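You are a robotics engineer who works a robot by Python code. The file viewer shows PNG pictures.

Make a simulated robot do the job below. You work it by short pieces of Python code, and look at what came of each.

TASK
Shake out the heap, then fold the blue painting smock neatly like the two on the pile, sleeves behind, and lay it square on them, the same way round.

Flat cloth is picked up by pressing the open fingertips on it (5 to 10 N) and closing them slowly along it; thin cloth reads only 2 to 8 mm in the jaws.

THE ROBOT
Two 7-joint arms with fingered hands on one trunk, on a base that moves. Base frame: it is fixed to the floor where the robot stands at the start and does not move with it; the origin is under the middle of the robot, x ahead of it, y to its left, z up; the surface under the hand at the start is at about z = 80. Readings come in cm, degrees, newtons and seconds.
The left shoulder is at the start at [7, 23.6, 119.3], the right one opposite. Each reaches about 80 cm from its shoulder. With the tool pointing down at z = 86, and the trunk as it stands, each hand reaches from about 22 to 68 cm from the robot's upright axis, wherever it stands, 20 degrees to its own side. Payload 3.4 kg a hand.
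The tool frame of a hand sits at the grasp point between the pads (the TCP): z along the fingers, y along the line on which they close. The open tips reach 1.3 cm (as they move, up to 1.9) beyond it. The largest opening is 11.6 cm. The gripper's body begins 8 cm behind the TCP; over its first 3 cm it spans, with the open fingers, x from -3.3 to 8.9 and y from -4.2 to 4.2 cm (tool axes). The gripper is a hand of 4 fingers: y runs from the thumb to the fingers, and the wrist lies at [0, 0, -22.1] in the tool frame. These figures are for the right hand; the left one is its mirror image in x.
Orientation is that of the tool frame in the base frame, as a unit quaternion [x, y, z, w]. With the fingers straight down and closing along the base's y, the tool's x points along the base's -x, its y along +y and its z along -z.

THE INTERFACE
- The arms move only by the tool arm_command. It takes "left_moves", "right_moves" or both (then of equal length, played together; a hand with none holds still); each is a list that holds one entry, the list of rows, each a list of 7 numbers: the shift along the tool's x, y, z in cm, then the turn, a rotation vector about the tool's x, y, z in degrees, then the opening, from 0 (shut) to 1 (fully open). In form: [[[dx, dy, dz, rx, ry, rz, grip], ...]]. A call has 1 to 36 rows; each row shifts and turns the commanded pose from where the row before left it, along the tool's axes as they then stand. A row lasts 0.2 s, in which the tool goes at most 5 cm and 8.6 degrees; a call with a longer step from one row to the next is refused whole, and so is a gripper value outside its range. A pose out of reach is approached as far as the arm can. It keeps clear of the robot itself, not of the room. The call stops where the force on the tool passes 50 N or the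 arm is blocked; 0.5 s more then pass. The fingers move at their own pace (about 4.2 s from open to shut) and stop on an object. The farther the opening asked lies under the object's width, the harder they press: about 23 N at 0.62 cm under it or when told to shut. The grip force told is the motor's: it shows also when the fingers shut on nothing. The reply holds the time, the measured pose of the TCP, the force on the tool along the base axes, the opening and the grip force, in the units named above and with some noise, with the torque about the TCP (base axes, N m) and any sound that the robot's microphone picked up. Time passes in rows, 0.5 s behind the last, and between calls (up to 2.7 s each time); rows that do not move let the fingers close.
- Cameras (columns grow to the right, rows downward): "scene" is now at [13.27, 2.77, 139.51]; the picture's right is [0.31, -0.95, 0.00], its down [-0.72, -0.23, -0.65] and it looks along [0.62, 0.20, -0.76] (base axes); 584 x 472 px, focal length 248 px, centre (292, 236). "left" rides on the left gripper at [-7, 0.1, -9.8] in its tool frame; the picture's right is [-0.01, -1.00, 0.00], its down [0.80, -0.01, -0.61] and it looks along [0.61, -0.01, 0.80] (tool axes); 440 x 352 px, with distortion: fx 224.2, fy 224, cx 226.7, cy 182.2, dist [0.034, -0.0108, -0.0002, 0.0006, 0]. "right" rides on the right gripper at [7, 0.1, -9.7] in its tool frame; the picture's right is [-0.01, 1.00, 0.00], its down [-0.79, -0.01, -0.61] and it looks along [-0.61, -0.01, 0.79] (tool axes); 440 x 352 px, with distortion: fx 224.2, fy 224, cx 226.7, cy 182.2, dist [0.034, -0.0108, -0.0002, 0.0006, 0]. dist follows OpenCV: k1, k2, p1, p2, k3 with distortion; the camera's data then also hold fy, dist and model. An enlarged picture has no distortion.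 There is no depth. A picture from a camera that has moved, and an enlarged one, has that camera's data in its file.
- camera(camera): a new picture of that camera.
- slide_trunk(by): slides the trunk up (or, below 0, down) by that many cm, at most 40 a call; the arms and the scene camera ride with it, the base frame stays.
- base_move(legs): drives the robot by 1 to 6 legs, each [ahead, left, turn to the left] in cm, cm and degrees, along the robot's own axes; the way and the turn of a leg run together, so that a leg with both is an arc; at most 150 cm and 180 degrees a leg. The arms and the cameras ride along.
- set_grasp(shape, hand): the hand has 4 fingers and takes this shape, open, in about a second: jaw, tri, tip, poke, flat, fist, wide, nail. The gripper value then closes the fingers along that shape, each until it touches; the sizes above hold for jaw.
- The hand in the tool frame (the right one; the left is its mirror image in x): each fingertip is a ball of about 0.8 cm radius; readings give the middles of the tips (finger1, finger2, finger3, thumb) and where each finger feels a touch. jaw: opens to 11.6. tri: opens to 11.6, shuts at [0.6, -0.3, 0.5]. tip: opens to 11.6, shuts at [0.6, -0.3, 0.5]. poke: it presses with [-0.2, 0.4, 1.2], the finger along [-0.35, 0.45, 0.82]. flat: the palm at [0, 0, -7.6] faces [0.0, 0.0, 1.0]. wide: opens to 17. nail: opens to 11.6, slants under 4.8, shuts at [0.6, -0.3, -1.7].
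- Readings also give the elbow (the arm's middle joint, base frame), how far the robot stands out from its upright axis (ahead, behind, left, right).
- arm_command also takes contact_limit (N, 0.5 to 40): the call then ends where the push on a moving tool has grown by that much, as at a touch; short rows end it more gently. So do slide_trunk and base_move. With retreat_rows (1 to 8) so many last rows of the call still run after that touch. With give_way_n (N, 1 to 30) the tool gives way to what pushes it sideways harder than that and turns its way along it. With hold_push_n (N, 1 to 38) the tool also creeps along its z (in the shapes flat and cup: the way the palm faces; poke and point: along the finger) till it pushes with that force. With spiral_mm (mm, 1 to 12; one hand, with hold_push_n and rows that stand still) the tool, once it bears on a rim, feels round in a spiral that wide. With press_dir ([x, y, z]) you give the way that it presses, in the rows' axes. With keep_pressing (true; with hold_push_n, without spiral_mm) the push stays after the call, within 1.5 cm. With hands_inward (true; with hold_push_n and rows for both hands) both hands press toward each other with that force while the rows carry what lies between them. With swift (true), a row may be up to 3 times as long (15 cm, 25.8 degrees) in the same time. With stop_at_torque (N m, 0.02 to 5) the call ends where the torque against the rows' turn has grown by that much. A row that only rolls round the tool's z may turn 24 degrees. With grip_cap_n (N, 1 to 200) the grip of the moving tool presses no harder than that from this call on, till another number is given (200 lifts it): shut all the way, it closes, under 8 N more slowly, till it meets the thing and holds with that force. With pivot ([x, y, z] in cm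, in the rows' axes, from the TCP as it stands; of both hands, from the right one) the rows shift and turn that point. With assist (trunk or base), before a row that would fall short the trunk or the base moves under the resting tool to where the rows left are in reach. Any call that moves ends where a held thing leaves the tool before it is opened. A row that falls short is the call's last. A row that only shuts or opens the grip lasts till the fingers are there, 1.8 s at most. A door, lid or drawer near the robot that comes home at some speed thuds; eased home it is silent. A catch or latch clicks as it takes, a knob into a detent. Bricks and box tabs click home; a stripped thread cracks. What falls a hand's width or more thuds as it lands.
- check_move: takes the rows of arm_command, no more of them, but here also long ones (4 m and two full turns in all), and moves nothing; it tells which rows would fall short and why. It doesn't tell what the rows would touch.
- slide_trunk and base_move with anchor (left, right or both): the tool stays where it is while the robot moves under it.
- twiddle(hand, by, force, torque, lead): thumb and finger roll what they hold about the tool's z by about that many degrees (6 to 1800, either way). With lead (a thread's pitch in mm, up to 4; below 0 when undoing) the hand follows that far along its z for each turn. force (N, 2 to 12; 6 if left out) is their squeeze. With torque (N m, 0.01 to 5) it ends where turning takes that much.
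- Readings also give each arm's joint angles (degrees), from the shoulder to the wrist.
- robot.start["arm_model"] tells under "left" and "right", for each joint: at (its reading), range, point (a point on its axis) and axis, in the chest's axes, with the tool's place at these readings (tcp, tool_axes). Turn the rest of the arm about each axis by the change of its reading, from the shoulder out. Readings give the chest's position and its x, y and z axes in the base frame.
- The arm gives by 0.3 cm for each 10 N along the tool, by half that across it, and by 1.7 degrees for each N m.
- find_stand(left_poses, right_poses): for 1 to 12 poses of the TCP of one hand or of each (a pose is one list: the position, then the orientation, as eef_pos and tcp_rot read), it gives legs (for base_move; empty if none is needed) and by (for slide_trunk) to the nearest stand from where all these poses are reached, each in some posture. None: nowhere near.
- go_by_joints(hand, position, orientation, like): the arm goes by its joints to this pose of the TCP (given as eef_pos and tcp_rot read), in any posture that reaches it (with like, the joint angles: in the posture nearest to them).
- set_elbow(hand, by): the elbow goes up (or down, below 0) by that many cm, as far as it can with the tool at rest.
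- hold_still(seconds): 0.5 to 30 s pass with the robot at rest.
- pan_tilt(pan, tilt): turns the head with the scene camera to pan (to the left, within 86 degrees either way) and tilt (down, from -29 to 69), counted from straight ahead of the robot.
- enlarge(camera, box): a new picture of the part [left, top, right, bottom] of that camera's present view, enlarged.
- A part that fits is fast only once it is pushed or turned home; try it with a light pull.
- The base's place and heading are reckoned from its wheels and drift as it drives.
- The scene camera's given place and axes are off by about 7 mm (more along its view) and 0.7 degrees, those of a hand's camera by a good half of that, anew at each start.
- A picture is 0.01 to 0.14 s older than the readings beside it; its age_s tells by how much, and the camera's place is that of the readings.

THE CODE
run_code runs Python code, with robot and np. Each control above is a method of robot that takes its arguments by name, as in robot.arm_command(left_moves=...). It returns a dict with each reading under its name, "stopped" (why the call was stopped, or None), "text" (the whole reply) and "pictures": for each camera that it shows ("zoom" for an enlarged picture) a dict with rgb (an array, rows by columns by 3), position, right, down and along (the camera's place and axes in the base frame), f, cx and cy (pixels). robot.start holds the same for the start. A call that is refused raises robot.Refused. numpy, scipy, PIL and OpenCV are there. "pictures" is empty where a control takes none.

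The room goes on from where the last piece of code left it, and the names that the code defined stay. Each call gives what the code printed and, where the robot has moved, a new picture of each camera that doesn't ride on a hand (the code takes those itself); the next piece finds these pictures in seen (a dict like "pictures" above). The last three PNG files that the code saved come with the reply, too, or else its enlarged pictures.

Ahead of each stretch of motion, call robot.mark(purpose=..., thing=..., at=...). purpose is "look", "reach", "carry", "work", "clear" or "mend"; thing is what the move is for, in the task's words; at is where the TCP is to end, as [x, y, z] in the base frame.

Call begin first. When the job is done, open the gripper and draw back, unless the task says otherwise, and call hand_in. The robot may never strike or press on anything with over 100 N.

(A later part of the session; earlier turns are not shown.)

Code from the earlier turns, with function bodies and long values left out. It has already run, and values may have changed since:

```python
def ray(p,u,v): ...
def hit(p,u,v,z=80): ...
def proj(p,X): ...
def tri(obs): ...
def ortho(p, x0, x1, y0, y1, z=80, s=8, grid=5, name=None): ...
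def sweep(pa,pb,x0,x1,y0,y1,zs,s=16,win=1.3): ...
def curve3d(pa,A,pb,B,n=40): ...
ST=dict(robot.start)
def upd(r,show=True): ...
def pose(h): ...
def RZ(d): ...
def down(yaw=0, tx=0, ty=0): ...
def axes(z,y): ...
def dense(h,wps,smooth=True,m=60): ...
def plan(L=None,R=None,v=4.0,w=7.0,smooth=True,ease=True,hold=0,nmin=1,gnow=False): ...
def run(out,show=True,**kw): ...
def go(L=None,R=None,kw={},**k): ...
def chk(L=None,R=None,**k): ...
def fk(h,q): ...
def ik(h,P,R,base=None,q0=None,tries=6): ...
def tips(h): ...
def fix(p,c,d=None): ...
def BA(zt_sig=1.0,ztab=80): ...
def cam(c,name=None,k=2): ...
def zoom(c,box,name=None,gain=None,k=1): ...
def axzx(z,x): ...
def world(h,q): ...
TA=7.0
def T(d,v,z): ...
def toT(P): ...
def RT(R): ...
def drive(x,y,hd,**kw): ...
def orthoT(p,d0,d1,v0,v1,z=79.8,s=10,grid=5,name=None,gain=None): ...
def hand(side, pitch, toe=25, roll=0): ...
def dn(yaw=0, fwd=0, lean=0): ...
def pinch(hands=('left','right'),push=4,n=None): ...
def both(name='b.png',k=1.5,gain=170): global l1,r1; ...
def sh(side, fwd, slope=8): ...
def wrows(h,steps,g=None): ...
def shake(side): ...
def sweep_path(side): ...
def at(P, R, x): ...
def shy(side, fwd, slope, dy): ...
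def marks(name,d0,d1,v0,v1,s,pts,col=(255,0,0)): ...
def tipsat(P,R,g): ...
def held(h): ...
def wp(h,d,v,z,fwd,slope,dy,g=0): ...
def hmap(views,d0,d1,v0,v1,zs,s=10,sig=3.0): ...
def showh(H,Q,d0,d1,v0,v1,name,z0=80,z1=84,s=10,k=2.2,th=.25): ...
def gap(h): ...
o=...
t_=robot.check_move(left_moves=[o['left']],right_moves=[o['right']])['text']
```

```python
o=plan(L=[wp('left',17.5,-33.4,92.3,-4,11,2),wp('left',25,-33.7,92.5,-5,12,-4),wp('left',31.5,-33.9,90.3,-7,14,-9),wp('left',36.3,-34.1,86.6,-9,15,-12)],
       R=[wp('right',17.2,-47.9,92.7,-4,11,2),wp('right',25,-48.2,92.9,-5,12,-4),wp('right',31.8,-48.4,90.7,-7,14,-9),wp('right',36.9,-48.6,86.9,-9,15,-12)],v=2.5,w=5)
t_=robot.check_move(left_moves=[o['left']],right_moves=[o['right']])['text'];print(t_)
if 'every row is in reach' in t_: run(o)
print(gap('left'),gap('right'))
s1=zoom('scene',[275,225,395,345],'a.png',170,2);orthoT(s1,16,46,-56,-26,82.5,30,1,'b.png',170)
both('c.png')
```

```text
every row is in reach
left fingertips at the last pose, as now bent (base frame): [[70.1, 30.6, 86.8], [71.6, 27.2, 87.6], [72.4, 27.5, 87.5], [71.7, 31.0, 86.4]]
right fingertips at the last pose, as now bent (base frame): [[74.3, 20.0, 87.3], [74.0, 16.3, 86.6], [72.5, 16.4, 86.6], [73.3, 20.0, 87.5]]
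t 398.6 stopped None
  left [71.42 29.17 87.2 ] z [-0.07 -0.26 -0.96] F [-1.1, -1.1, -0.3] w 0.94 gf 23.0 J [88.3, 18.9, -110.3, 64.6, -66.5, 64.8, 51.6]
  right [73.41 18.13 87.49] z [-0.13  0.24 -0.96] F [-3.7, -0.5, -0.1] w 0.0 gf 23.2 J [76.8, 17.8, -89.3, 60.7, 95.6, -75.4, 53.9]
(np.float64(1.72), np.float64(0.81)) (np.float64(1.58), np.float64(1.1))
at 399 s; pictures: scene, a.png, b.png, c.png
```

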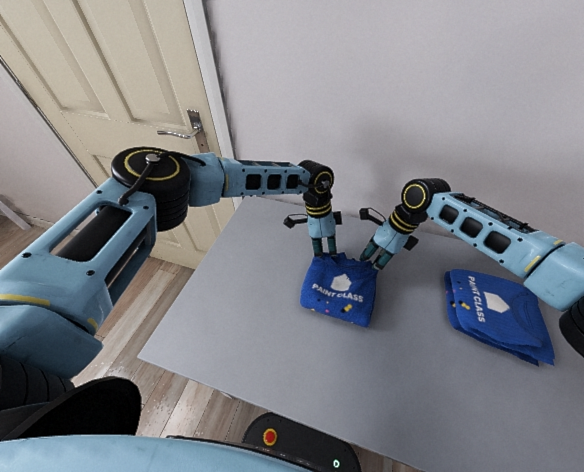

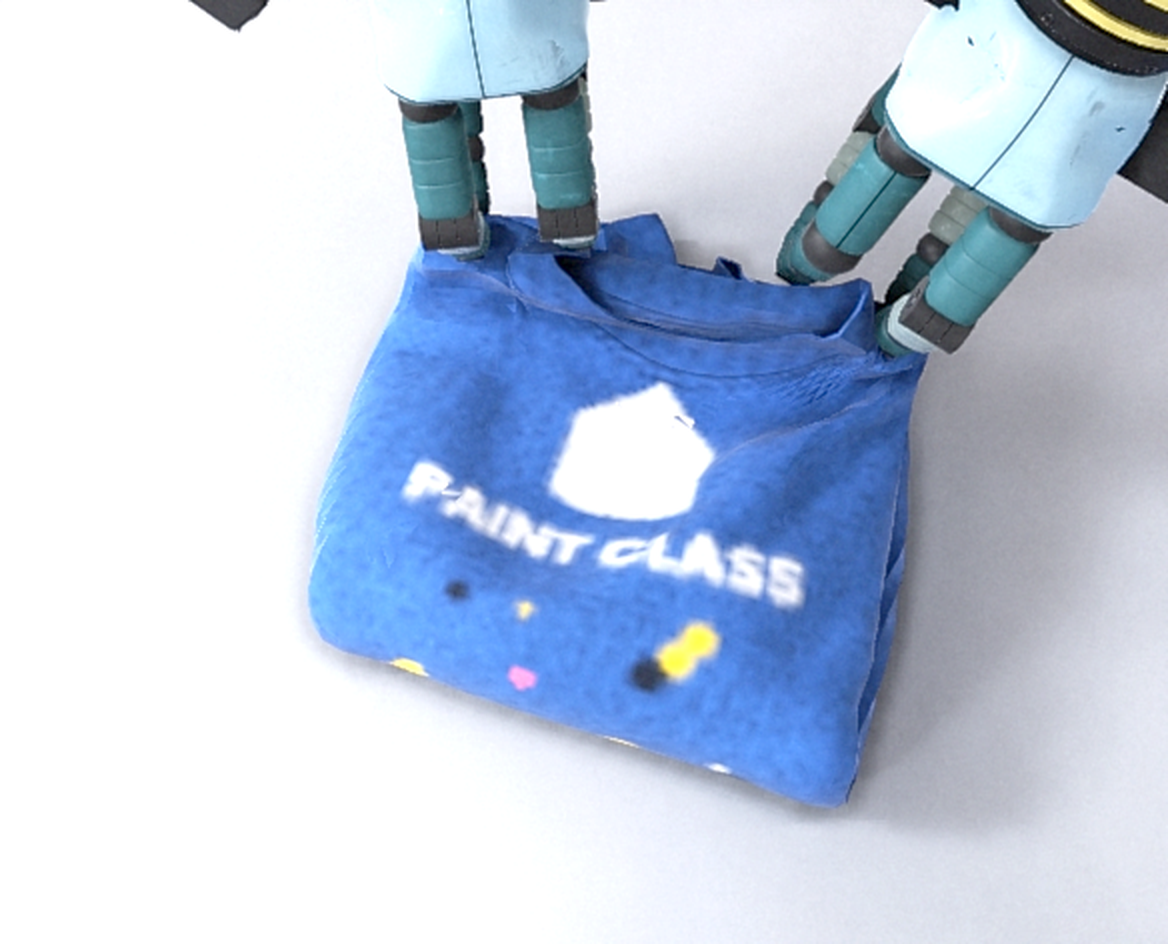

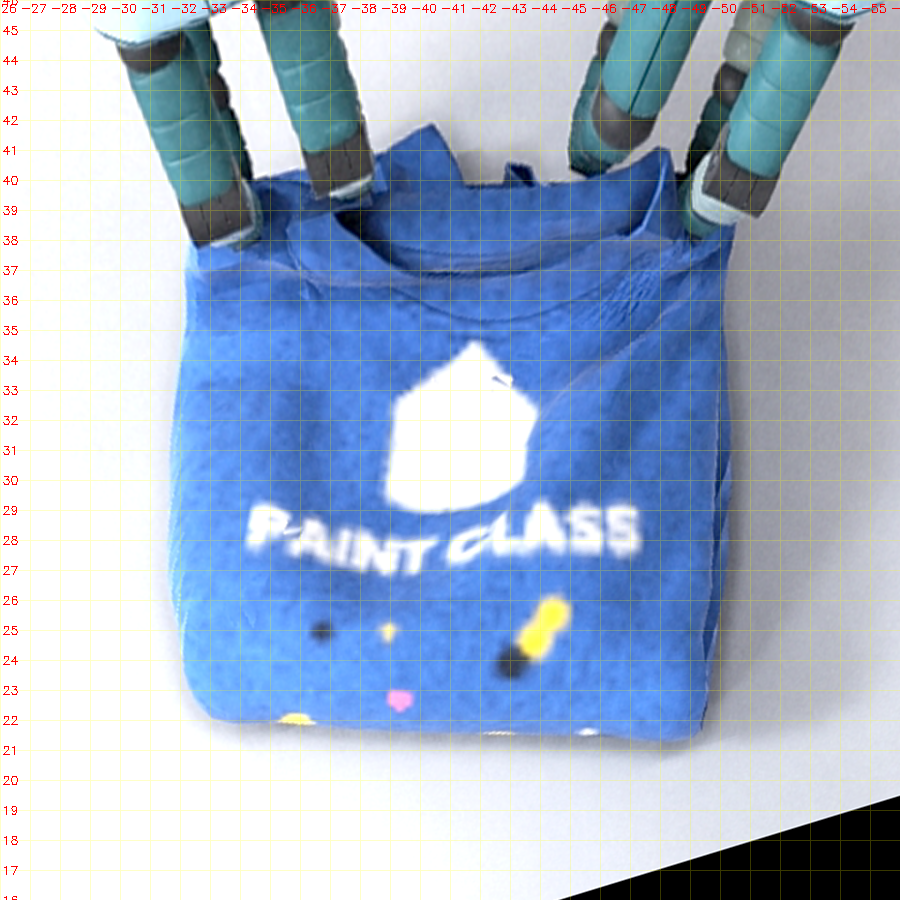

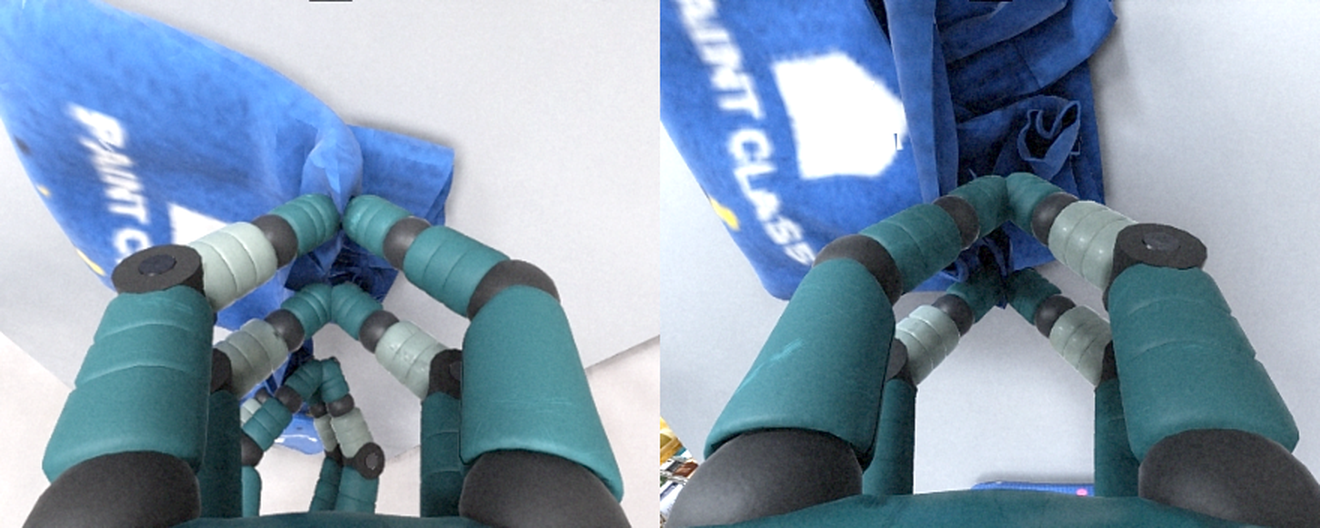

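```python
robot.mark(purpose='work',thing='collar half of the smock',at=list(map(float,T(38.4,-36,84))))
o=plan(L=[wp('left',37.9,-34.2,83.5,-12,15,-14)],R=[wp('right',38.7,-48.6,83.6,-12,15,-14)],v=1.2,w=5)
t_=robot.check_move(left_moves=[o['left']],right_moves=[o['right']])['text'];print(t_)
if 'every row is in reach' in t_: run(o)
s1=zoom('scene',[275,225,395,345],'a.png',170,2);orthoT(s1,16,46,-56,-26,83,30,1,'b.png',170)
both('c.png')
```

```text
every row is in reach
left fingertips at the last pose, as now bent (base frame): [[71.8, 30.6, 83.8], [73.4, 27.3, 84.6], [74.2, 27.6, 84.4], [73.4, 31.1, 83.4]]
right fingertips at the last pose, as now bent (base frame): [[76.2, 20.3, 84.0], [75.7, 16.6, 83.4], [74.3, 16.8, 83.5], [75.3, 20.3, 84.3]]
t 400.4 stopped None
  left [73.25 29.2  84.16] z [-0.11 -0.27 -0.96] F [-1.3, -1.3, 0.0] w 0.94 gf 23.0 J [82.1, 10.8, -108.9, 46.7, -63.6, 68.6, 45.0]
  right [75.43 18.46 84.31] z [-0.17  0.23 -0.96] F [-3.6, -0.7, 0.1] w 0.0 gf 22.7 J [73.9, 7.4, -88.2, 39.6, 96.9, -76.8, 44.8]
at 401 s; pictures: scene, a.png, b.png, c.png
```

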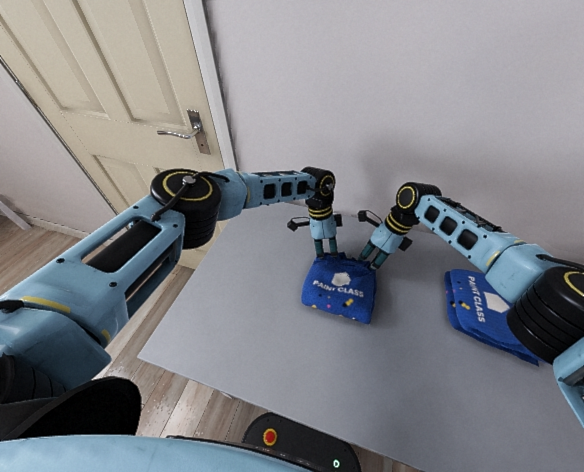

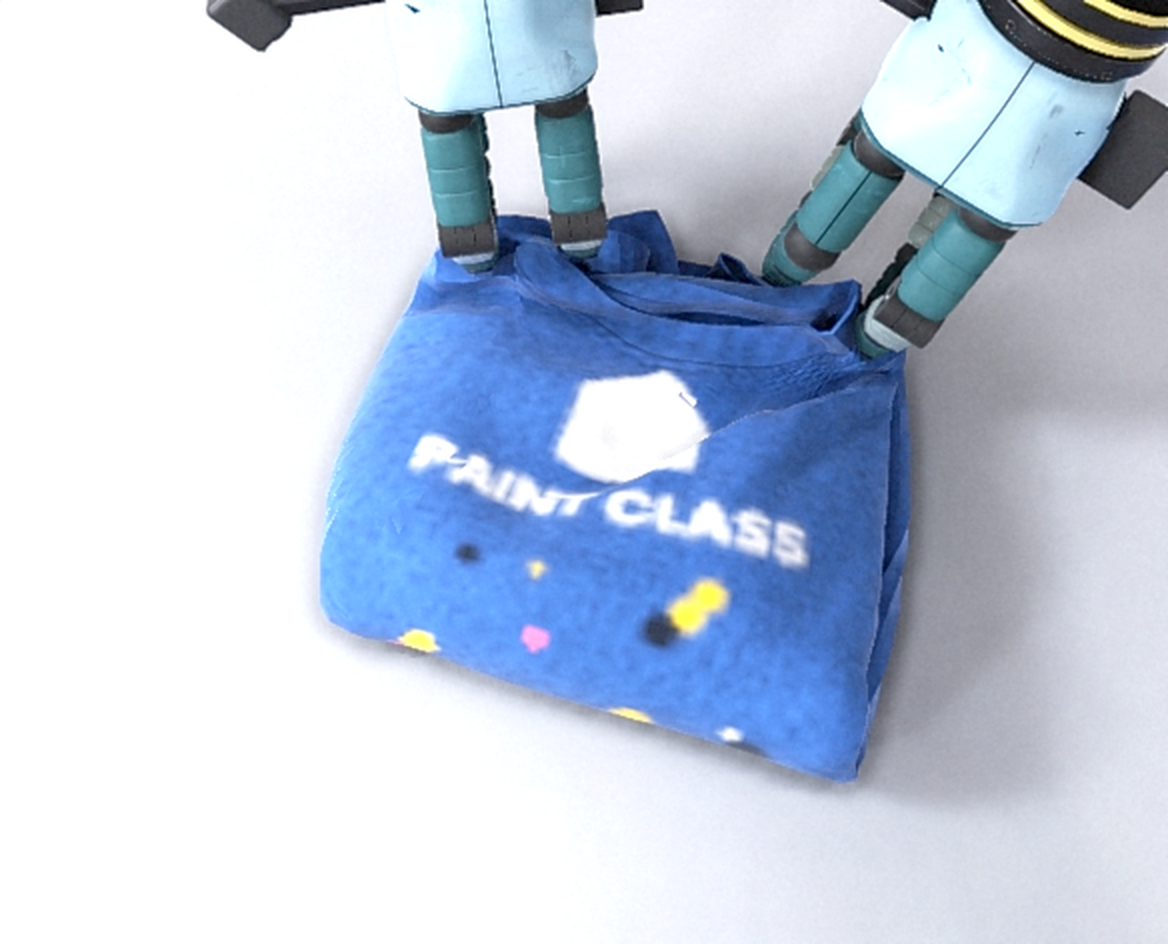

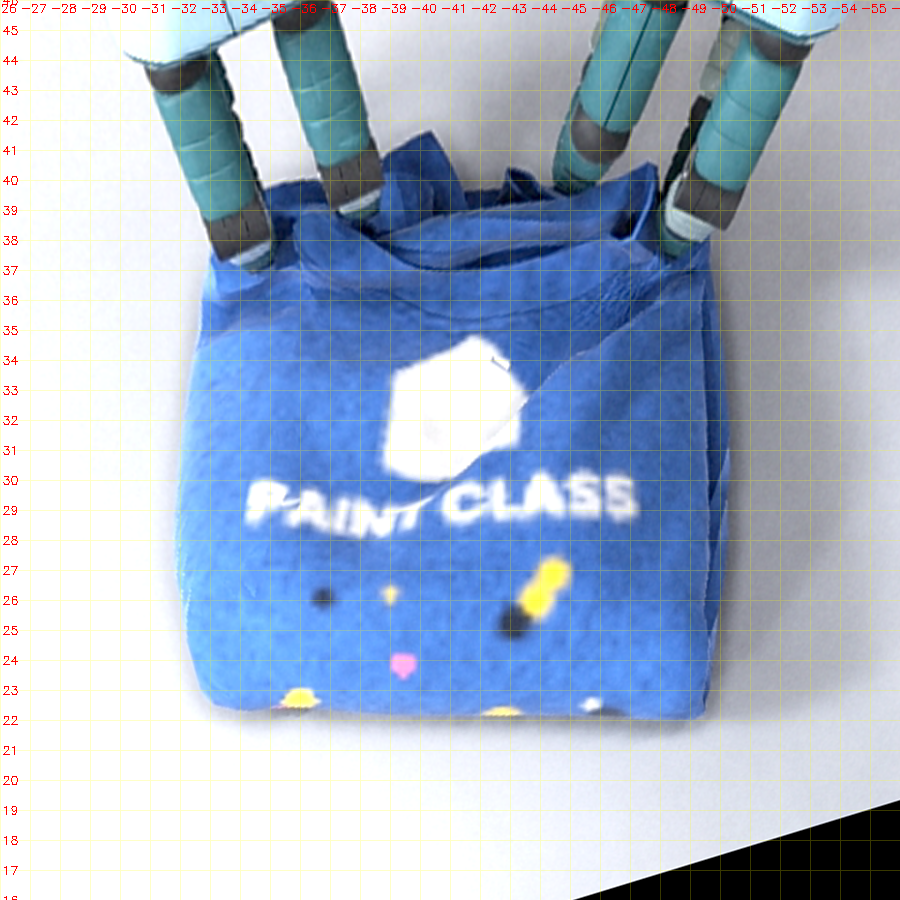

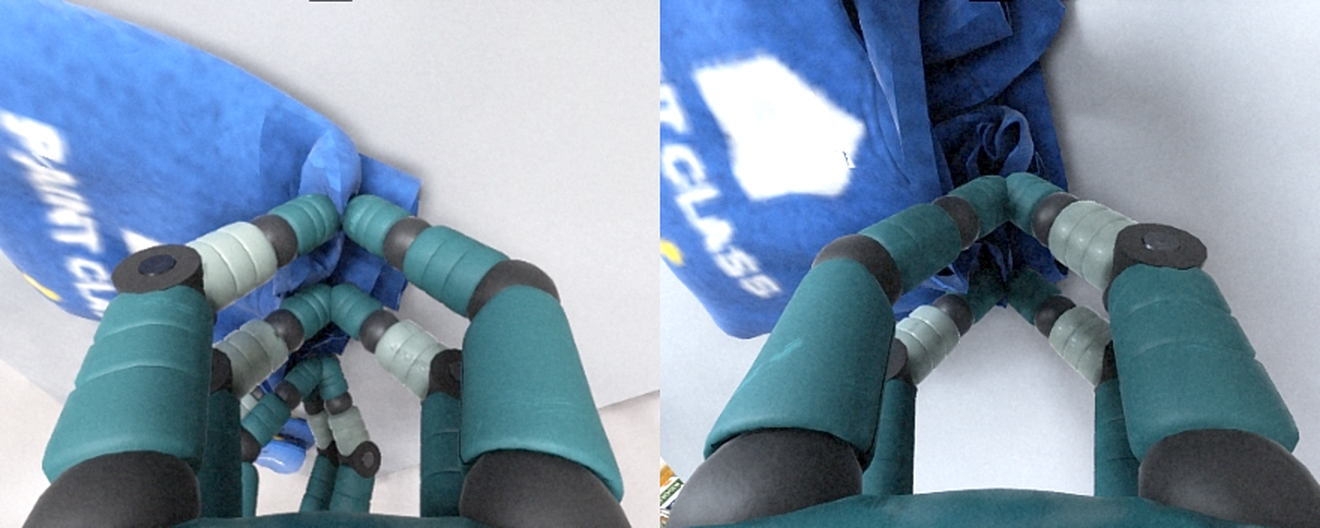

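```python
robot.mark(purpose='clear',thing='smock',at=list(map(float,T(36,-29,91))))
o=plan(L=[wp('left',38.9,-34.2,83.6,-9,15,-14,.18)],R=[wp('right',39.7,-48.6,83.7,-9,15,-14,.18)],v=1.2,w=5,nmin=4,ease=False)
t_=robot.check_move(left_moves=[o['left']],right_moves=[o['right']])['text'];print(t_)
if 'every row is in reach' in t_: run(o)
o=plan(L=[wp('left',40.6,-34.2,84.3,-4,15,-14,.2),wp('left',41,-33,88,0,14,-14,.24),(T(38,-28.5,91),dn(55,0,-12),.3),(T(35,-26.5,91),dn(10,0,-15),.35)],
       R=[wp('right',41.4,-48.6,84.4,-4,15,-14,.2),wp('right',41.8,-50,88,0,14,-14,.24),(T(38.5,-54,91),dn(-55,0,12),.3),(T(35,-55.5,91),dn(-10,0,15),.35)],v=3,w=8)
t_=robot.check_move(left_moves=[o['left']],right_moves=[o['right']])['text'];print(t_)
if 'every row is in reach' in t_: run(o)
s1=zoom('scene',[275,225,395,345],'a.png',170,2);orthoT(s1,16,46,-56,-26,83,30,1,'b.png',170)
both('c.png')
```

```text
every row is in reach
left fingertips at the last pose, as now bent (base frame): [[72.7, 30.8, 83.9], [74.2, 27.4, 84.7], [75.1, 27.8, 84.6], [74.3, 31.3, 83.7]]
right fingertips at the last pose, as now bent (base frame): [[77.1, 20.4, 84.2], [76.6, 16.7, 83.5], [75.1, 16.9, 83.5], [76.1, 20.4, 84.4]]
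t 402.3 stopped None
  left [74.15 29.38 84.32] z [-0.06 -0.26 -0.96] F [-1.0, -1.4, -0.4] w 2.05 gf 0.0 J [82.9, 11.2, -109.5, 48.2, -65.2, 66.2, 45.9]
  right [76.27 18.57 84.37] z [-0.12  0.24 -0.96] F [-3.3, -0.6, -0.4] w 2.16 gf 0.1 J [74.0, 8.5, -88.4, 41.9, 95.3, -74.3, 45.2]
every row is in reach
left fingertips at the last pose, as now bent (base frame): [[69.8, 40.4, 90.0], [66.2, 39.2, 90.2], [67.2, 35.9, 91.2], [70.9, 36.8, 91.0]]
right fingertips at the last pose, as now bent (base frame): [[70.1, 11.3, 91.1], [73.9, 11.2, 91.0], [73.7, 7.5, 90.1], [70.0, 7.7, 90.2]]
t 406.0 stopped None
  left [68.55 38.15 90.98] z [ 0.04 -0.26 -0.97] F [-0.1, 0.5, -0.6] w 3.85 gf 0.1 J [92.1, 42.0, -106.5, 87.4, -76.6, 64.1, -39.3]
  right [71.96  9.42 91.02] z [-0.03  0.26 -0.97] F [-0.4, -0.3, -0.5] w 3.92 gf 0.0 J [80.3, 40.6, -90.0, 87.0, 93.3, -72.2, -35.2]
at 406 s; pictures: scene, a.png, b.png, c.png
```

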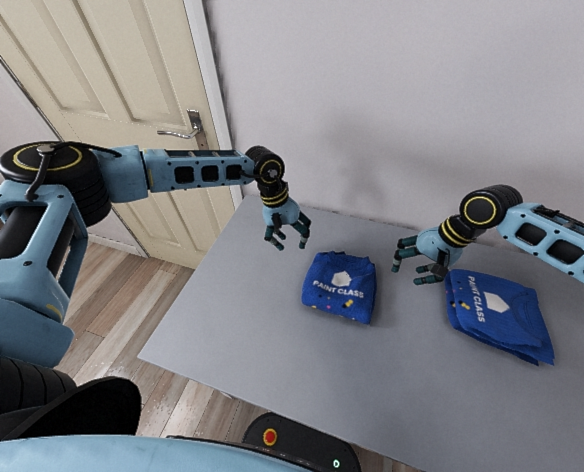

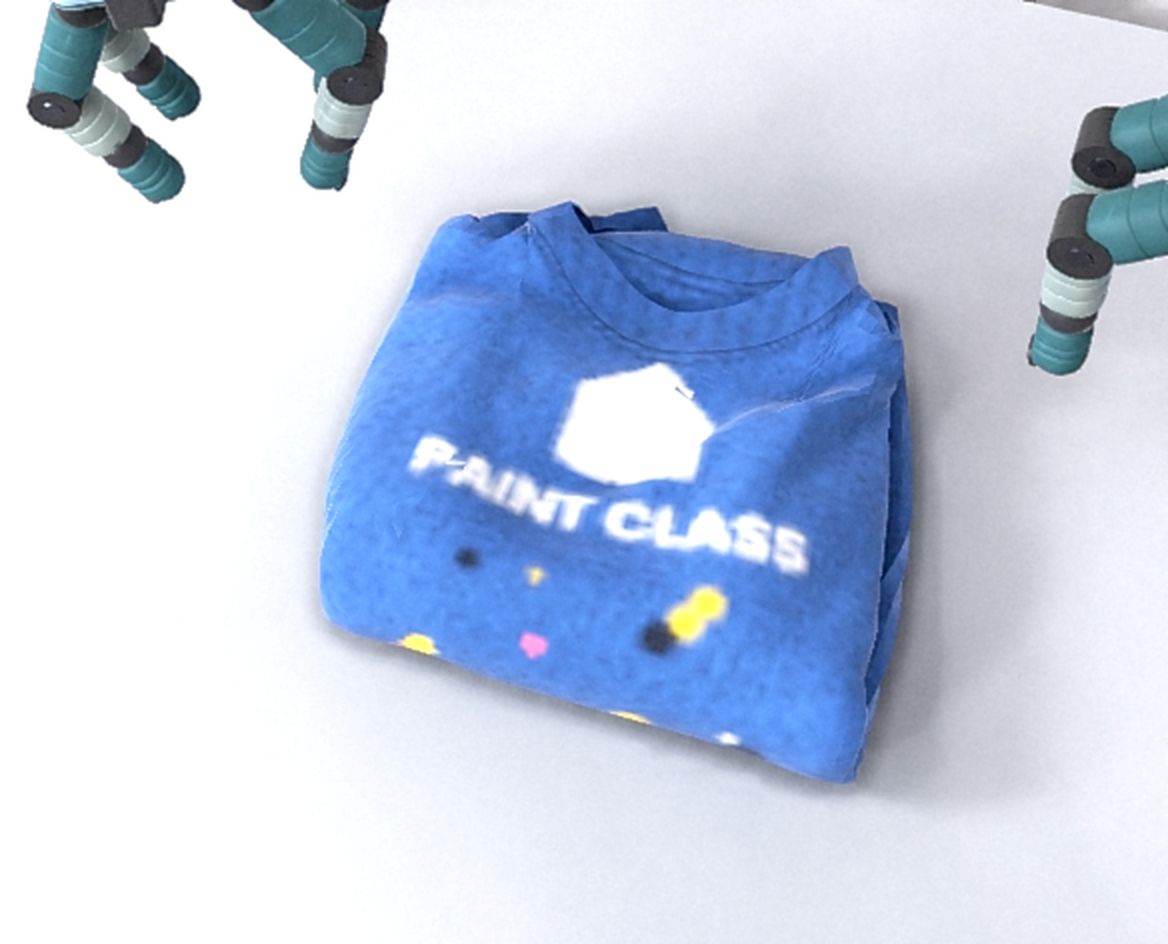

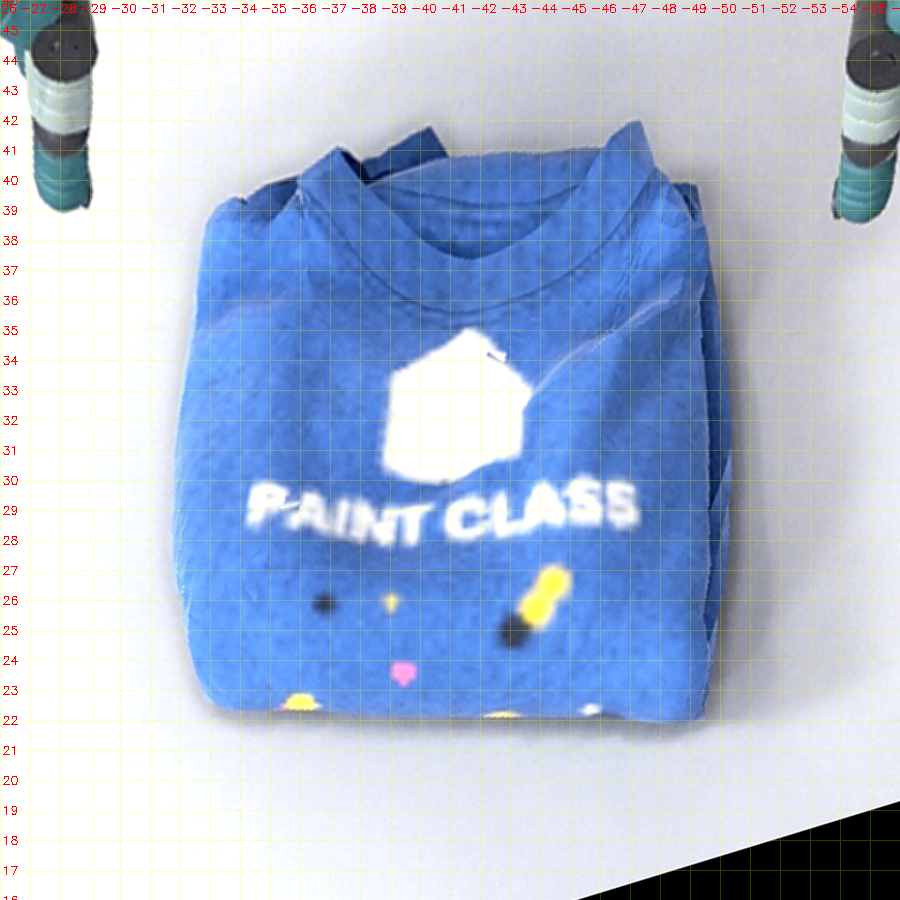

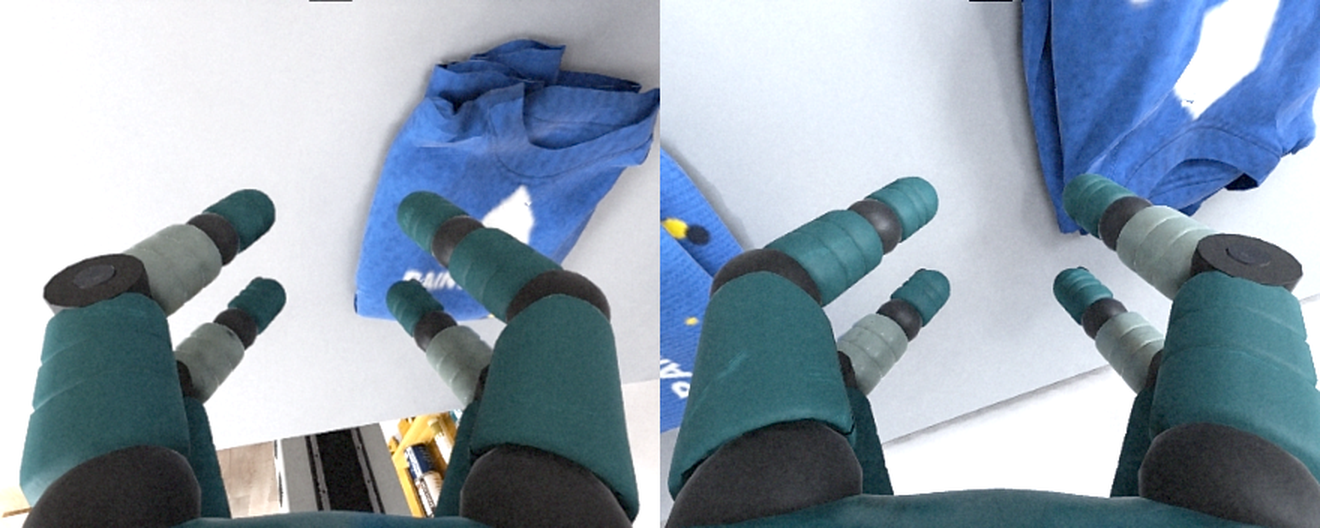

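```python
zl=zoom('left',[220,15,440,225],'a.png',170,2)
zr=zoom('right',[220,0,440,176],'b.png',170,2)
zs=np.arange(79.6,88.01,.15)
H,Q=hmap([s1,zl,zr],18,46,-56,-26,zs,sig=5)
showh(H,Q,18,46,-56,-26,'c.png',80,87,k=3)
for d in range(24,42,2):
    i=int((46-d)*10);print(d,' '.join('%d:%.1f'%(v,H[i,int((-26-v)*10)]-80) if Q[i,int((-26-v)*10)]>.25 else '%d:-'%v for v in range(-32,-51,-2)))
```

```text
24 -32:- -34:- -36:- -38:- -40:- -42:- -44:- -46:- -48:- -50:-
26 -32:2.8 -34:- -36:- -38:- -40:- -42:- -44:- -46:- -48:- -50:-
28 -32:2.3 -34:- -36:0.7 -38:- -40:- -42:- -44:- -46:- -48:- -50:-
30 -32:2.0 -34:- -36:4.0 -38:- -40:- -42:- -44:- -46:- -48:- -50:2.5
32 -32:1.6 -34:- -36:- -38:- -40:- -42:- -44:- -46:4.6 -48:4.9 -50:2.5
34 -32:- -34:- -36:- -38:3.4 -40:4.6 -42:- -44:- -46:5.8 -48:3.8 -50:2.5
36 -32:- -34:- -36:- -38:- -40:- -42:- -44:- -46:4.3 -48:4.3 -50:-
38 -32:- -34:- -36:4.1 -38:3.7 -40:2.8 -42:2.8 -44:- -46:-0.4 -48:1.9 -50:-
40 -32:- -34:- -36:- -38:4.0 -40:- -42:- -44:- -46:- -48:- -50:-
at 406 s; pictures: a.png, b.png, c.png
```

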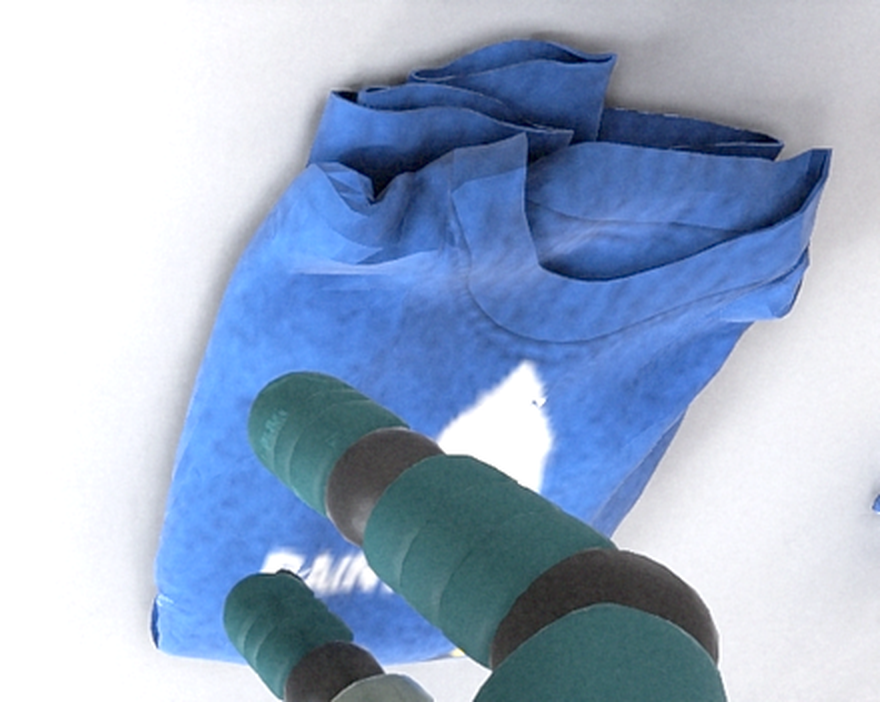

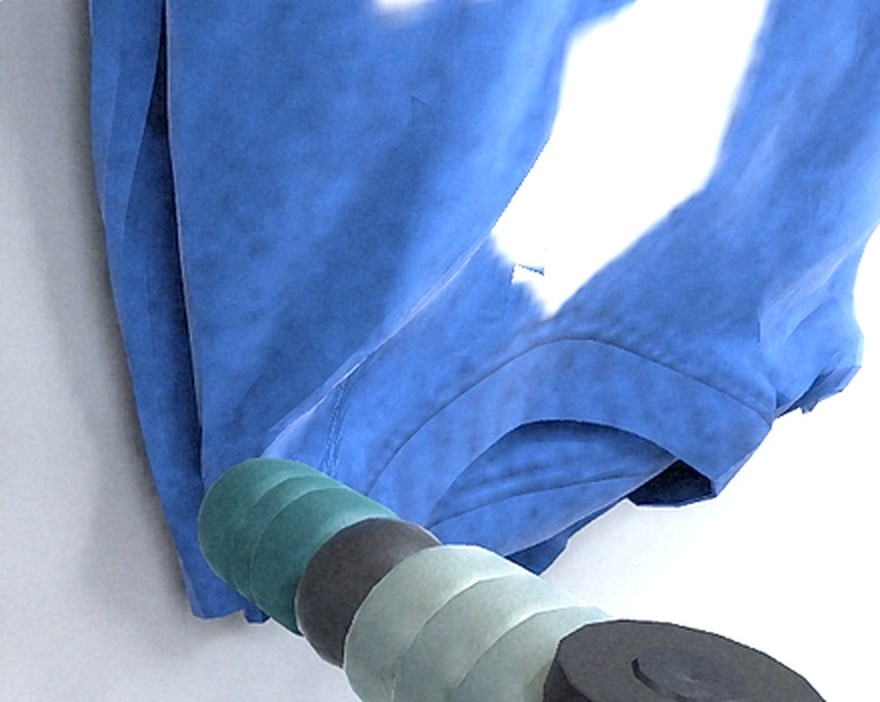

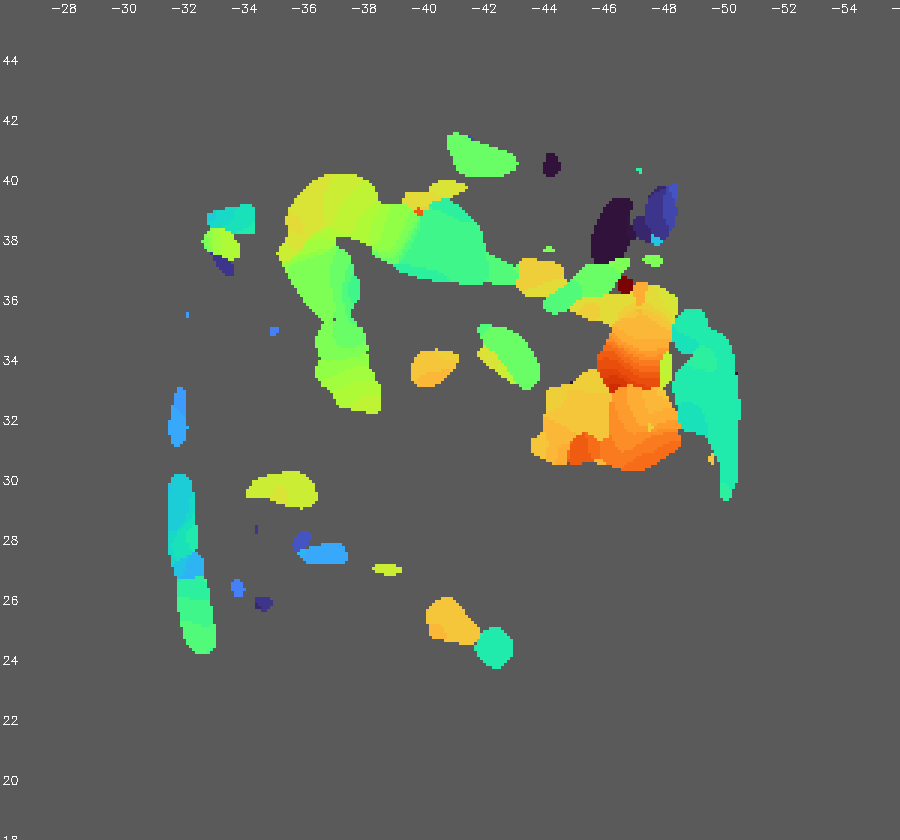

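```python
def tT(*o):
    X,e=tri([(p,u/2,v/2) for p,u,v in o]);return toT(X).round(1),e
print('apex',tT((s1,660,363),(zl,528,362),(zr,548,315)))
print('P top-left',tT((s1,422,436),(zl,270,550)))
print('collar L',tT((s1,572,201),(zl,526,131),(zr,717,497)))
print('collar R',tT((s1,850,247),(zl,831,149)))
print('cuff',tT((s1,660,207),(zl,616,54)))
print('hem R',tT((s1,898,307),(zr,194,616)))
print('house R',tT((s1,713,433),(zr,492,232)))
for (bd,bv,hd,cz) in ((-17,-42,0,120),(-17,-66,-25,120),(-15,-66,-35,120),(-14,-62,-45,120),(-15,-72,-15,120),(-14,-76,0,120)):
    b=(*T(bd,bv,0)[:2],7+hd,cz);out=[]
    for ln in (0,25,45):
        if hd==0 and bv==-42:
            a=ik('left',T(33,-33,82),dn(0,0,-ln),base=b,tries=3);c=ik('right',T(33,-49,82),dn(0,0,ln),base=b,tries=3)
        else:
            a=ik('left',T(41.8,-80,88),RZ(-90)*dn(0,0,-ln),base=b,tries=3);c=ik('right',T(25.8,-80,88),RZ(-90)*dn(0,0,ln),base=b,tries=3)
        out.append('%.1f/%d %.1f/%d'%(a[0],a[2],c[0],c[2]))
    print(bd,bv,hd,cz,' | '.join(out),a[1],c[1])
```

```text
apex (array([ 35.3, -41.6,  82.8]), [0.12, 0.05, 0.15])
P top-left (array([ 29.2, -34.5,  84. ]), [0.02, 0.02])
collar L (array([ 40.7, -37.1,  83.8]), [0.31, 0.23, 0.27])
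collar R (array([ 41.8, -47.4,  83.2]), [0.0, 0.0])
cuff (array([ 42.7, -40.5,  81.7]), [0.05, 0.05])
hem R (array([ 41.2, -49.6,  81.3]), [0.03, 0.03])
house R (array([ 33. , -43.6,  83.2]), [0.33, 0.33])
-17 -42 0 120 0.0/41 0.0/37 | 0.0/54 0.0/49 | 0.0/59 0.0/53 [ 50.  40. -70.  77. -73.  56. -75.] [ 41.  34. -56.  77.  94. -62. -70.]
-17 -66 -25 120 0.0/36 0.0/27 | 3.7/9 0.0/39 | 8.9/9 0.0/31 [  78.    2.  -97.   11.  -60.  104. -144.] [ 36.  20. -72. 113.   5. -76.  55.]
-15 -66 -35 120 0.0/37 0.0/15 | 0.0/21 0.0/29 | 4.3/7 0.0/35 [  76.   12.  -98.   11.  -57.  108. -144.] [ 44.  13. -83. 109.  10. -73.  57.]
-14 -62 -45 120 0.0/37 0.0/7 | 0.0/25 0.0/24 | 2.2/7 0.0/33 [  75.   20. -103.   12.  -49.  108. -143.] [ 45.  10. -82. 105.  15. -66.  47.]
-15 -72 -15 120 0.0/34 0.0/34 | 3.3/9 0.0/32 | 8.7/9 0.0/24 [  78.   -4.  -97.   11.  -64.  106. -147.] [ 43.  22. -84. 120.   2. -87.  74.]
-14 -76 0 120 0.0/11 0.0/35 | 6.2/4 0.0/22 | 11.8/7 0.0/17 [  78.  -16.  -95.   11.  -70.  105. -149.] [ 22.  25. -70. 127. -14. -96.  69.]
at 406 s; pictures: none, as the robot has not moved
```

```python
print(toT(ST['left_elbow']),toT(ST['right_elbow']))
for (bd,bv,hd,cz) in ((-17,-60,-45,120),(-17,-60,-55,120),(-17,-64,-45,120),(-17,-64,-55,120),(-17,-56,-55,120),(-17,-60,-65,120),(-17,-68,-45,120),(-16,-62,-50,120)):
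    b=(*T(bd,bv,0)[:2],7+hd,cz);out=[]
    for ln,z in ((28,94),(28,87.5),(15,87.5)):
        a=ik('left',T(40,-79,z),RZ(-92)*dn(0,0,-ln),base=b,tries=2);c=ik('right',T(28.3,-79.5,z),RZ(-92)*dn(0,0,ln),base=b,tries=2)
        out.append('%.1f/%d %.1f/%d'%(a[0],a[2],c[0],c[2]))
    print(bd,bv,hd,cz,' | '.join(out),a[1],c[1],toT(a[3]).round(),toT(c[3]).round())
q=zoom('left',[150,230,330,352],'a.png',170,1.5)
```

```text
[ 11.54  -2.02 120.3 ] [ 11.69 -81.23 116.5 ]
-17 -60 -45 120 0.0/16 0.0/19 | 0.0/19 0.0/18 | 0.0/31 0.0/8 [  79.   39.  -93.   60.  -79.   84. -118.] [ 71. -15. -89.  60.  64. -73.  33.] [ 31. -53. 116.] [ -5. -92. 112.]
-17 -60 -55 120 0.0/20 0.0/5 | 0.0/24 0.0/4 | 0.0/32 2.3/0 [  75.   60.  -89.   75.  -80.   83. -114.] [ 70. -23. -90.  55.  63. -70.  27.] [ 33. -53. 116.] [ -9. -90. 112.]
-17 -64 -45 120 0.0/18 0.0/13 | 0.0/22 0.0/13 | 0.0/31 0.0/3 [  78.   48.  -93.   69.  -80.   84. -118.] [ 70. -20. -90.  58.  62. -74.  37.] [ 31. -53. 116.] [ -4. -93. 112.]
-17 -64 -55 120 0.0/20 0.0/0 | 0.0/25 0.2/0 | 0.0/33 3.5/0 [  72.   67.  -86.   82.  -81.   82. -114.] [ 68. -23. -90.  61.  60. -71.  33.] [ 33. -53. 116.] [ -9. -94. 111.]
-17 -56 -55 120 0.0/19 0.0/9 | 0.0/23 0.0/7 | 0.0/32 1.4/0 [  77.   51.  -91.   65.  -79.   83. -115.] [ 72. -23. -90.  49.  67. -69.  21.] [ 33. -53. 116.] [ -8. -86. 113.]
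-17 -60 -65 120 0.0/20 3.0/0 | 0.0/27 3.2/0 | 0.0/34 6.7/0 [  62.   78.  -76.   85.  -80.   81. -113.] [ 66. -23. -90.  63.  59. -68.  25.] [ 34. -52. 117.] [-15. -90. 110.]
-17 -68 -45 120 0.0/19 0.0/7 | 0.0/23 0.0/7 | 0.0/32 0.7/0 [  77.   56.  -91.   77.  -81.   83. -118.] [ 69. -23. -90.  59.  59. -75.  41.] [ 31. -53. 116.] [ -3. -97. 111.]
-16 -62 -50 120 0.0/20 0.0/11 | 0.0/25 0.0/11 | 0.0/32 0.0/0 [  77.   55.  -91.   75.  -80.   83. -113.] [ 70. -23. -89.  55.  62. -74.  32.] [ 33. -53. 116.] [ -5. -91. 112.]
at 406 s; pictures: a.png
```

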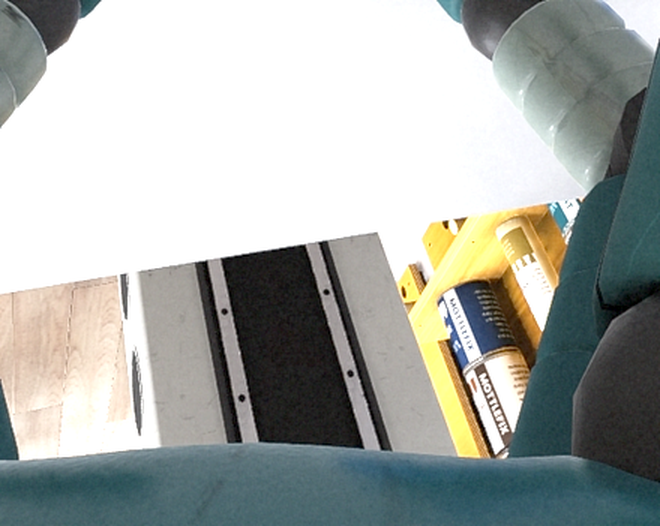

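```python
robot.mark(purpose='look',thing='floor to the right of the base',at=list(map(float,pose('right')[0])))
upd(robot.pan_tilt(pan=-80,tilt=55))
s5=cam('scene','a.png',2)
orthoT(s5,-110,30,-140,-10,0,6,10,'b.png',170)
```

```text
t 408.1 stopped None
  left [68.52 38.17 91.01] z [ 0.04 -0.26 -0.97] F [-0.4, 0.1, -0.7] w 3.85 gf 0.1 J [92.1, 42.1, -106.5, 87.5, -76.5, 64.1, -39.2]
  right [71.96  9.42 91.02] z [-0.03  0.26 -0.97] F [-0.7, -0.5, -0.3] w 3.92 gf 0.1 J [80.2, 40.6, -90.0, 87.0, 93.3, -72.2, -35.2]
at 408 s; pictures: scene, a.png, b.png
```

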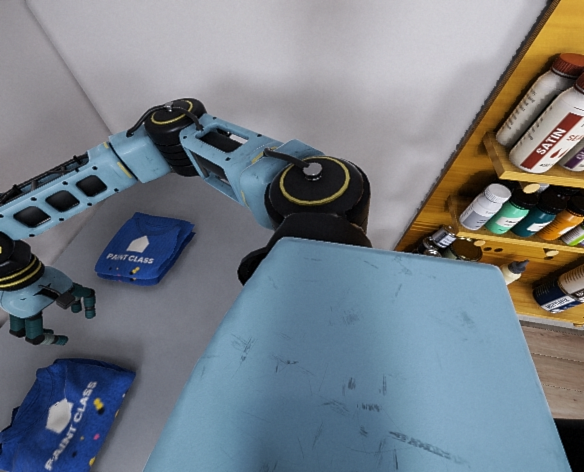

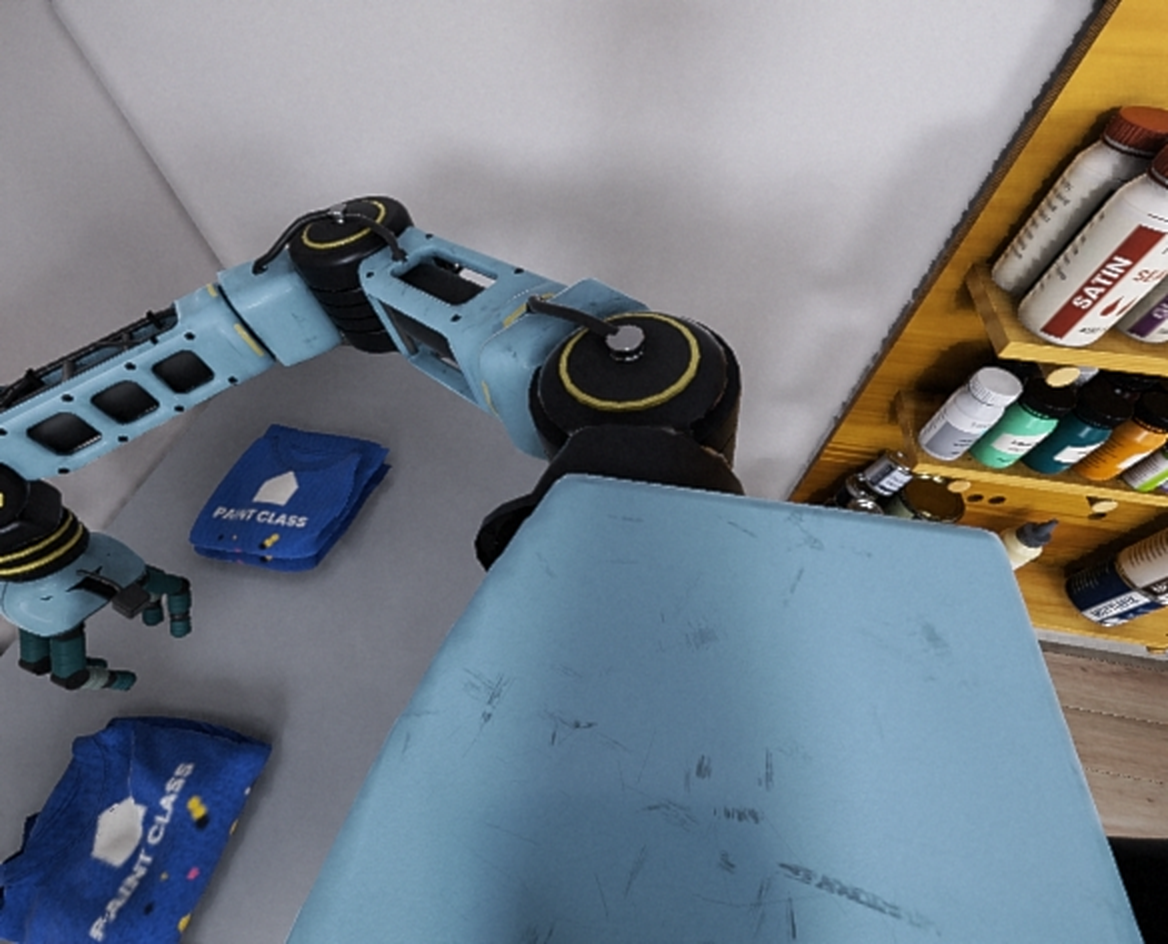

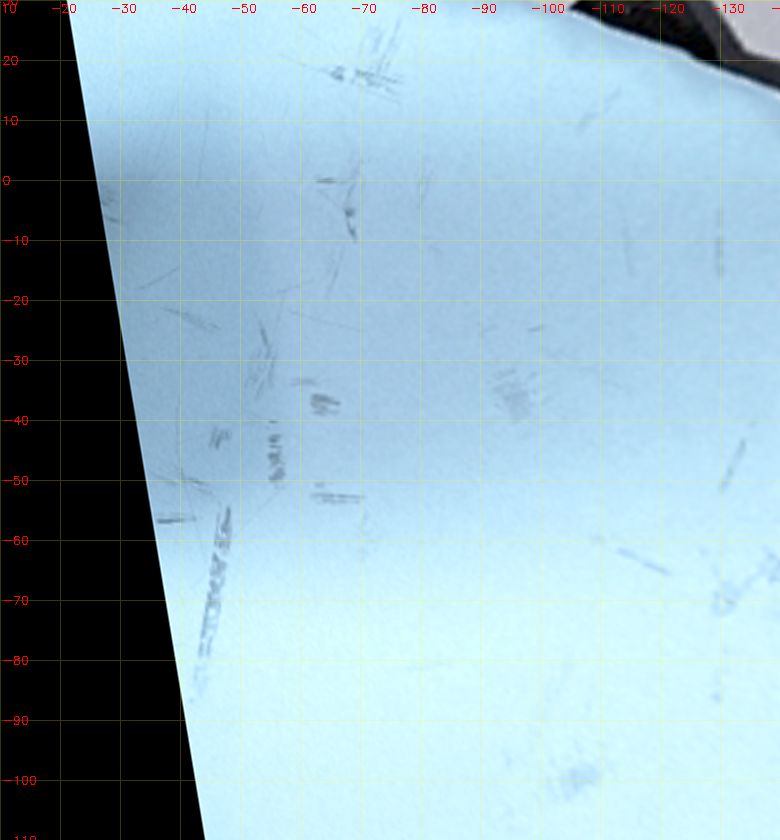

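```python
C=toT(s5['position']);print(C)
def rayT(p,u,v): return RZ(-TA).apply(ray(p,u,v))
for n,(u,v) in dict(edge_top=(1105,0),edge_low=(790,498),shelf1_back=(965,270),shelf1_front=(1000,355),shelf2_back=(897,395),shelf2_front=(915,472),board_bottom=(1040,630)).items():
    r=rayT(s5,u/2,v/2);print(n,[(C+r*(w-C[1])/r[1]).round(0) for w in(-111,-101)])
for u,v in((1040,642),(1168,662)):
    r=rayT(s5,u/2,v/2);print('floor line',(C+r*(0-C[2])/r[2]).round(0))
print('MOTTLEFIX can',tri([(s5,1110/2,607/2),(q,468/1.5,315/1.5)]),toT(tri([(s5,1110/2,607/2),(q,468/1.5,315/1.5)])[0]))
```

```text
[-10.2  -49.48 139.72]
edge_top [array([ -44., -111.,  129.]), array([ -38., -101.,  130.])]
edge_low [array([ -44., -111.,   51.]), array([ -39., -101.,   65.])]
shelf1_back [array([ -47., -111.,  104.]), array([ -41., -101.,  110.])]
shelf1_front [array([ -59., -111.,   93.]), array([ -51., -101.,  100.])]
shelf2_back [array([ -50., -111.,   83.]), array([ -43., -101.,   92.])]
shelf2_front [array([ -62., -111.,   65.]), array([ -54., -101.,   77.])]
board_bottom [array([-126., -111.,    5.]), array([-108., -101.,   27.])]
floor line [-129. -110.    0.]
floor line [-162. -110.    0.]
MOTTLEFIX can (array([-59.54, -50.17,  48.51]), [0.81, 0.81]) [-102.92  -98.56   48.51]
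at 408 s; pictures: none, as the robot has not moved
```

```python
robot.mark(purpose='look',thing='folded smock',at=list(map(float,pose('right')[0])))
upd(robot.pan_tilt(pan=12,tilt=49))
def pair(d,v,z,yaw,ln,half=5.9):
    u=np.array([-np.sin(np.radians(yaw)),np.cos(np.radians(yaw))])*half
    return (T(d+u[0],v+u[1],z),RZ(yaw)*dn(0,0,-ln)),(T(d-u[0],v-u[1],z),RZ(yaw)*dn(0,0,ln))
def torobot(P,bd,bv,hd):
    return RZ(-hd).apply(toT(P)-[bd,bv,0])
for d,v,yaw in((32.5,-41.5,0),(32.5,-41.5,-45),(34,-36,-45),(35,-32,-45),(35,-32,-30)):
    (a,A),(c,Cc)=pair(d,v,93,yaw,25)
    x=ik('left',a,A,tries=2);y=ik('right',c,Cc,tries=2)
    e=torobot(y[3],-17,-42,0);pk=np.array([d+17,v+42,0])
    print(d,v,yaw,x[0],x[2],y[0],y[2],'elbow',e.round(),[( (RZ(hd).apply(e)+[bd,bv,0]).round(),(RZ(hd).apply(pk)+[bd,bv,0]).round()[:2]) for bd,bv,hd in((-17,-60,-45),(-16,-58,-42))])
```

```text
t 410.2 stopped None
  left [68.52 38.17 91.01] z [ 0.04 -0.26 -0.97] F [0.0, 0.2, -0.4] w 3.85 gf 0.1 J [92.1, 42.1, -106.5, 87.5, -76.5, 64.1, -39.2]
  right [71.96  9.42 91.02] z [-0.03  0.26 -0.97] F [-0.7, -0.2, -0.2] w 3.92 gf 0.0 J [80.3, 40.6, -90.0, 87.0, 93.3, -72.2, -35.2]
32.5 -41.5 0 0.0 48.0 0.0 43.0 elbow [ 29. -37. 113.] [(array([ -23., -107.,  113.]), array([ 18., -95.])), (array([ -19., -105.,  113.]), array([ 21., -91.]))]
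32.5 -41.5 -45 0.0 27.0 0.0 29.0 elbow [ 29. -39. 113.] [(array([ -25., -108.,  113.]), array([ 18., -95.])), (array([ -21., -106.,  113.]), array([ 21., -91.]))]
34 -36 -45 0.0 24.0 0.0 38.0 elbow [ 31. -34. 113.] [(array([ -19., -106.,  113.]), array([ 23., -92.])), (array([ -15., -104.,  113.]), array([ 26., -88.]))]
35 -32 -45 0.0 22.0 0.0 42.0 elbow [ 33. -30. 114.] [(array([ -15., -104.,  114.]), array([ 27., -90.])), (array([ -11., -102.,  114.]), array([ 29., -85.]))]
35 -32 -30 0.0 31.0 0.0 44.0 elbow [ 32. -31. 113.] [(array([ -16., -104.,  113.]), array([ 27., -90.])), (array([ -13., -102.,  113.]), array([ 29., -85.]))]
at 410 s; pictures: scene
```

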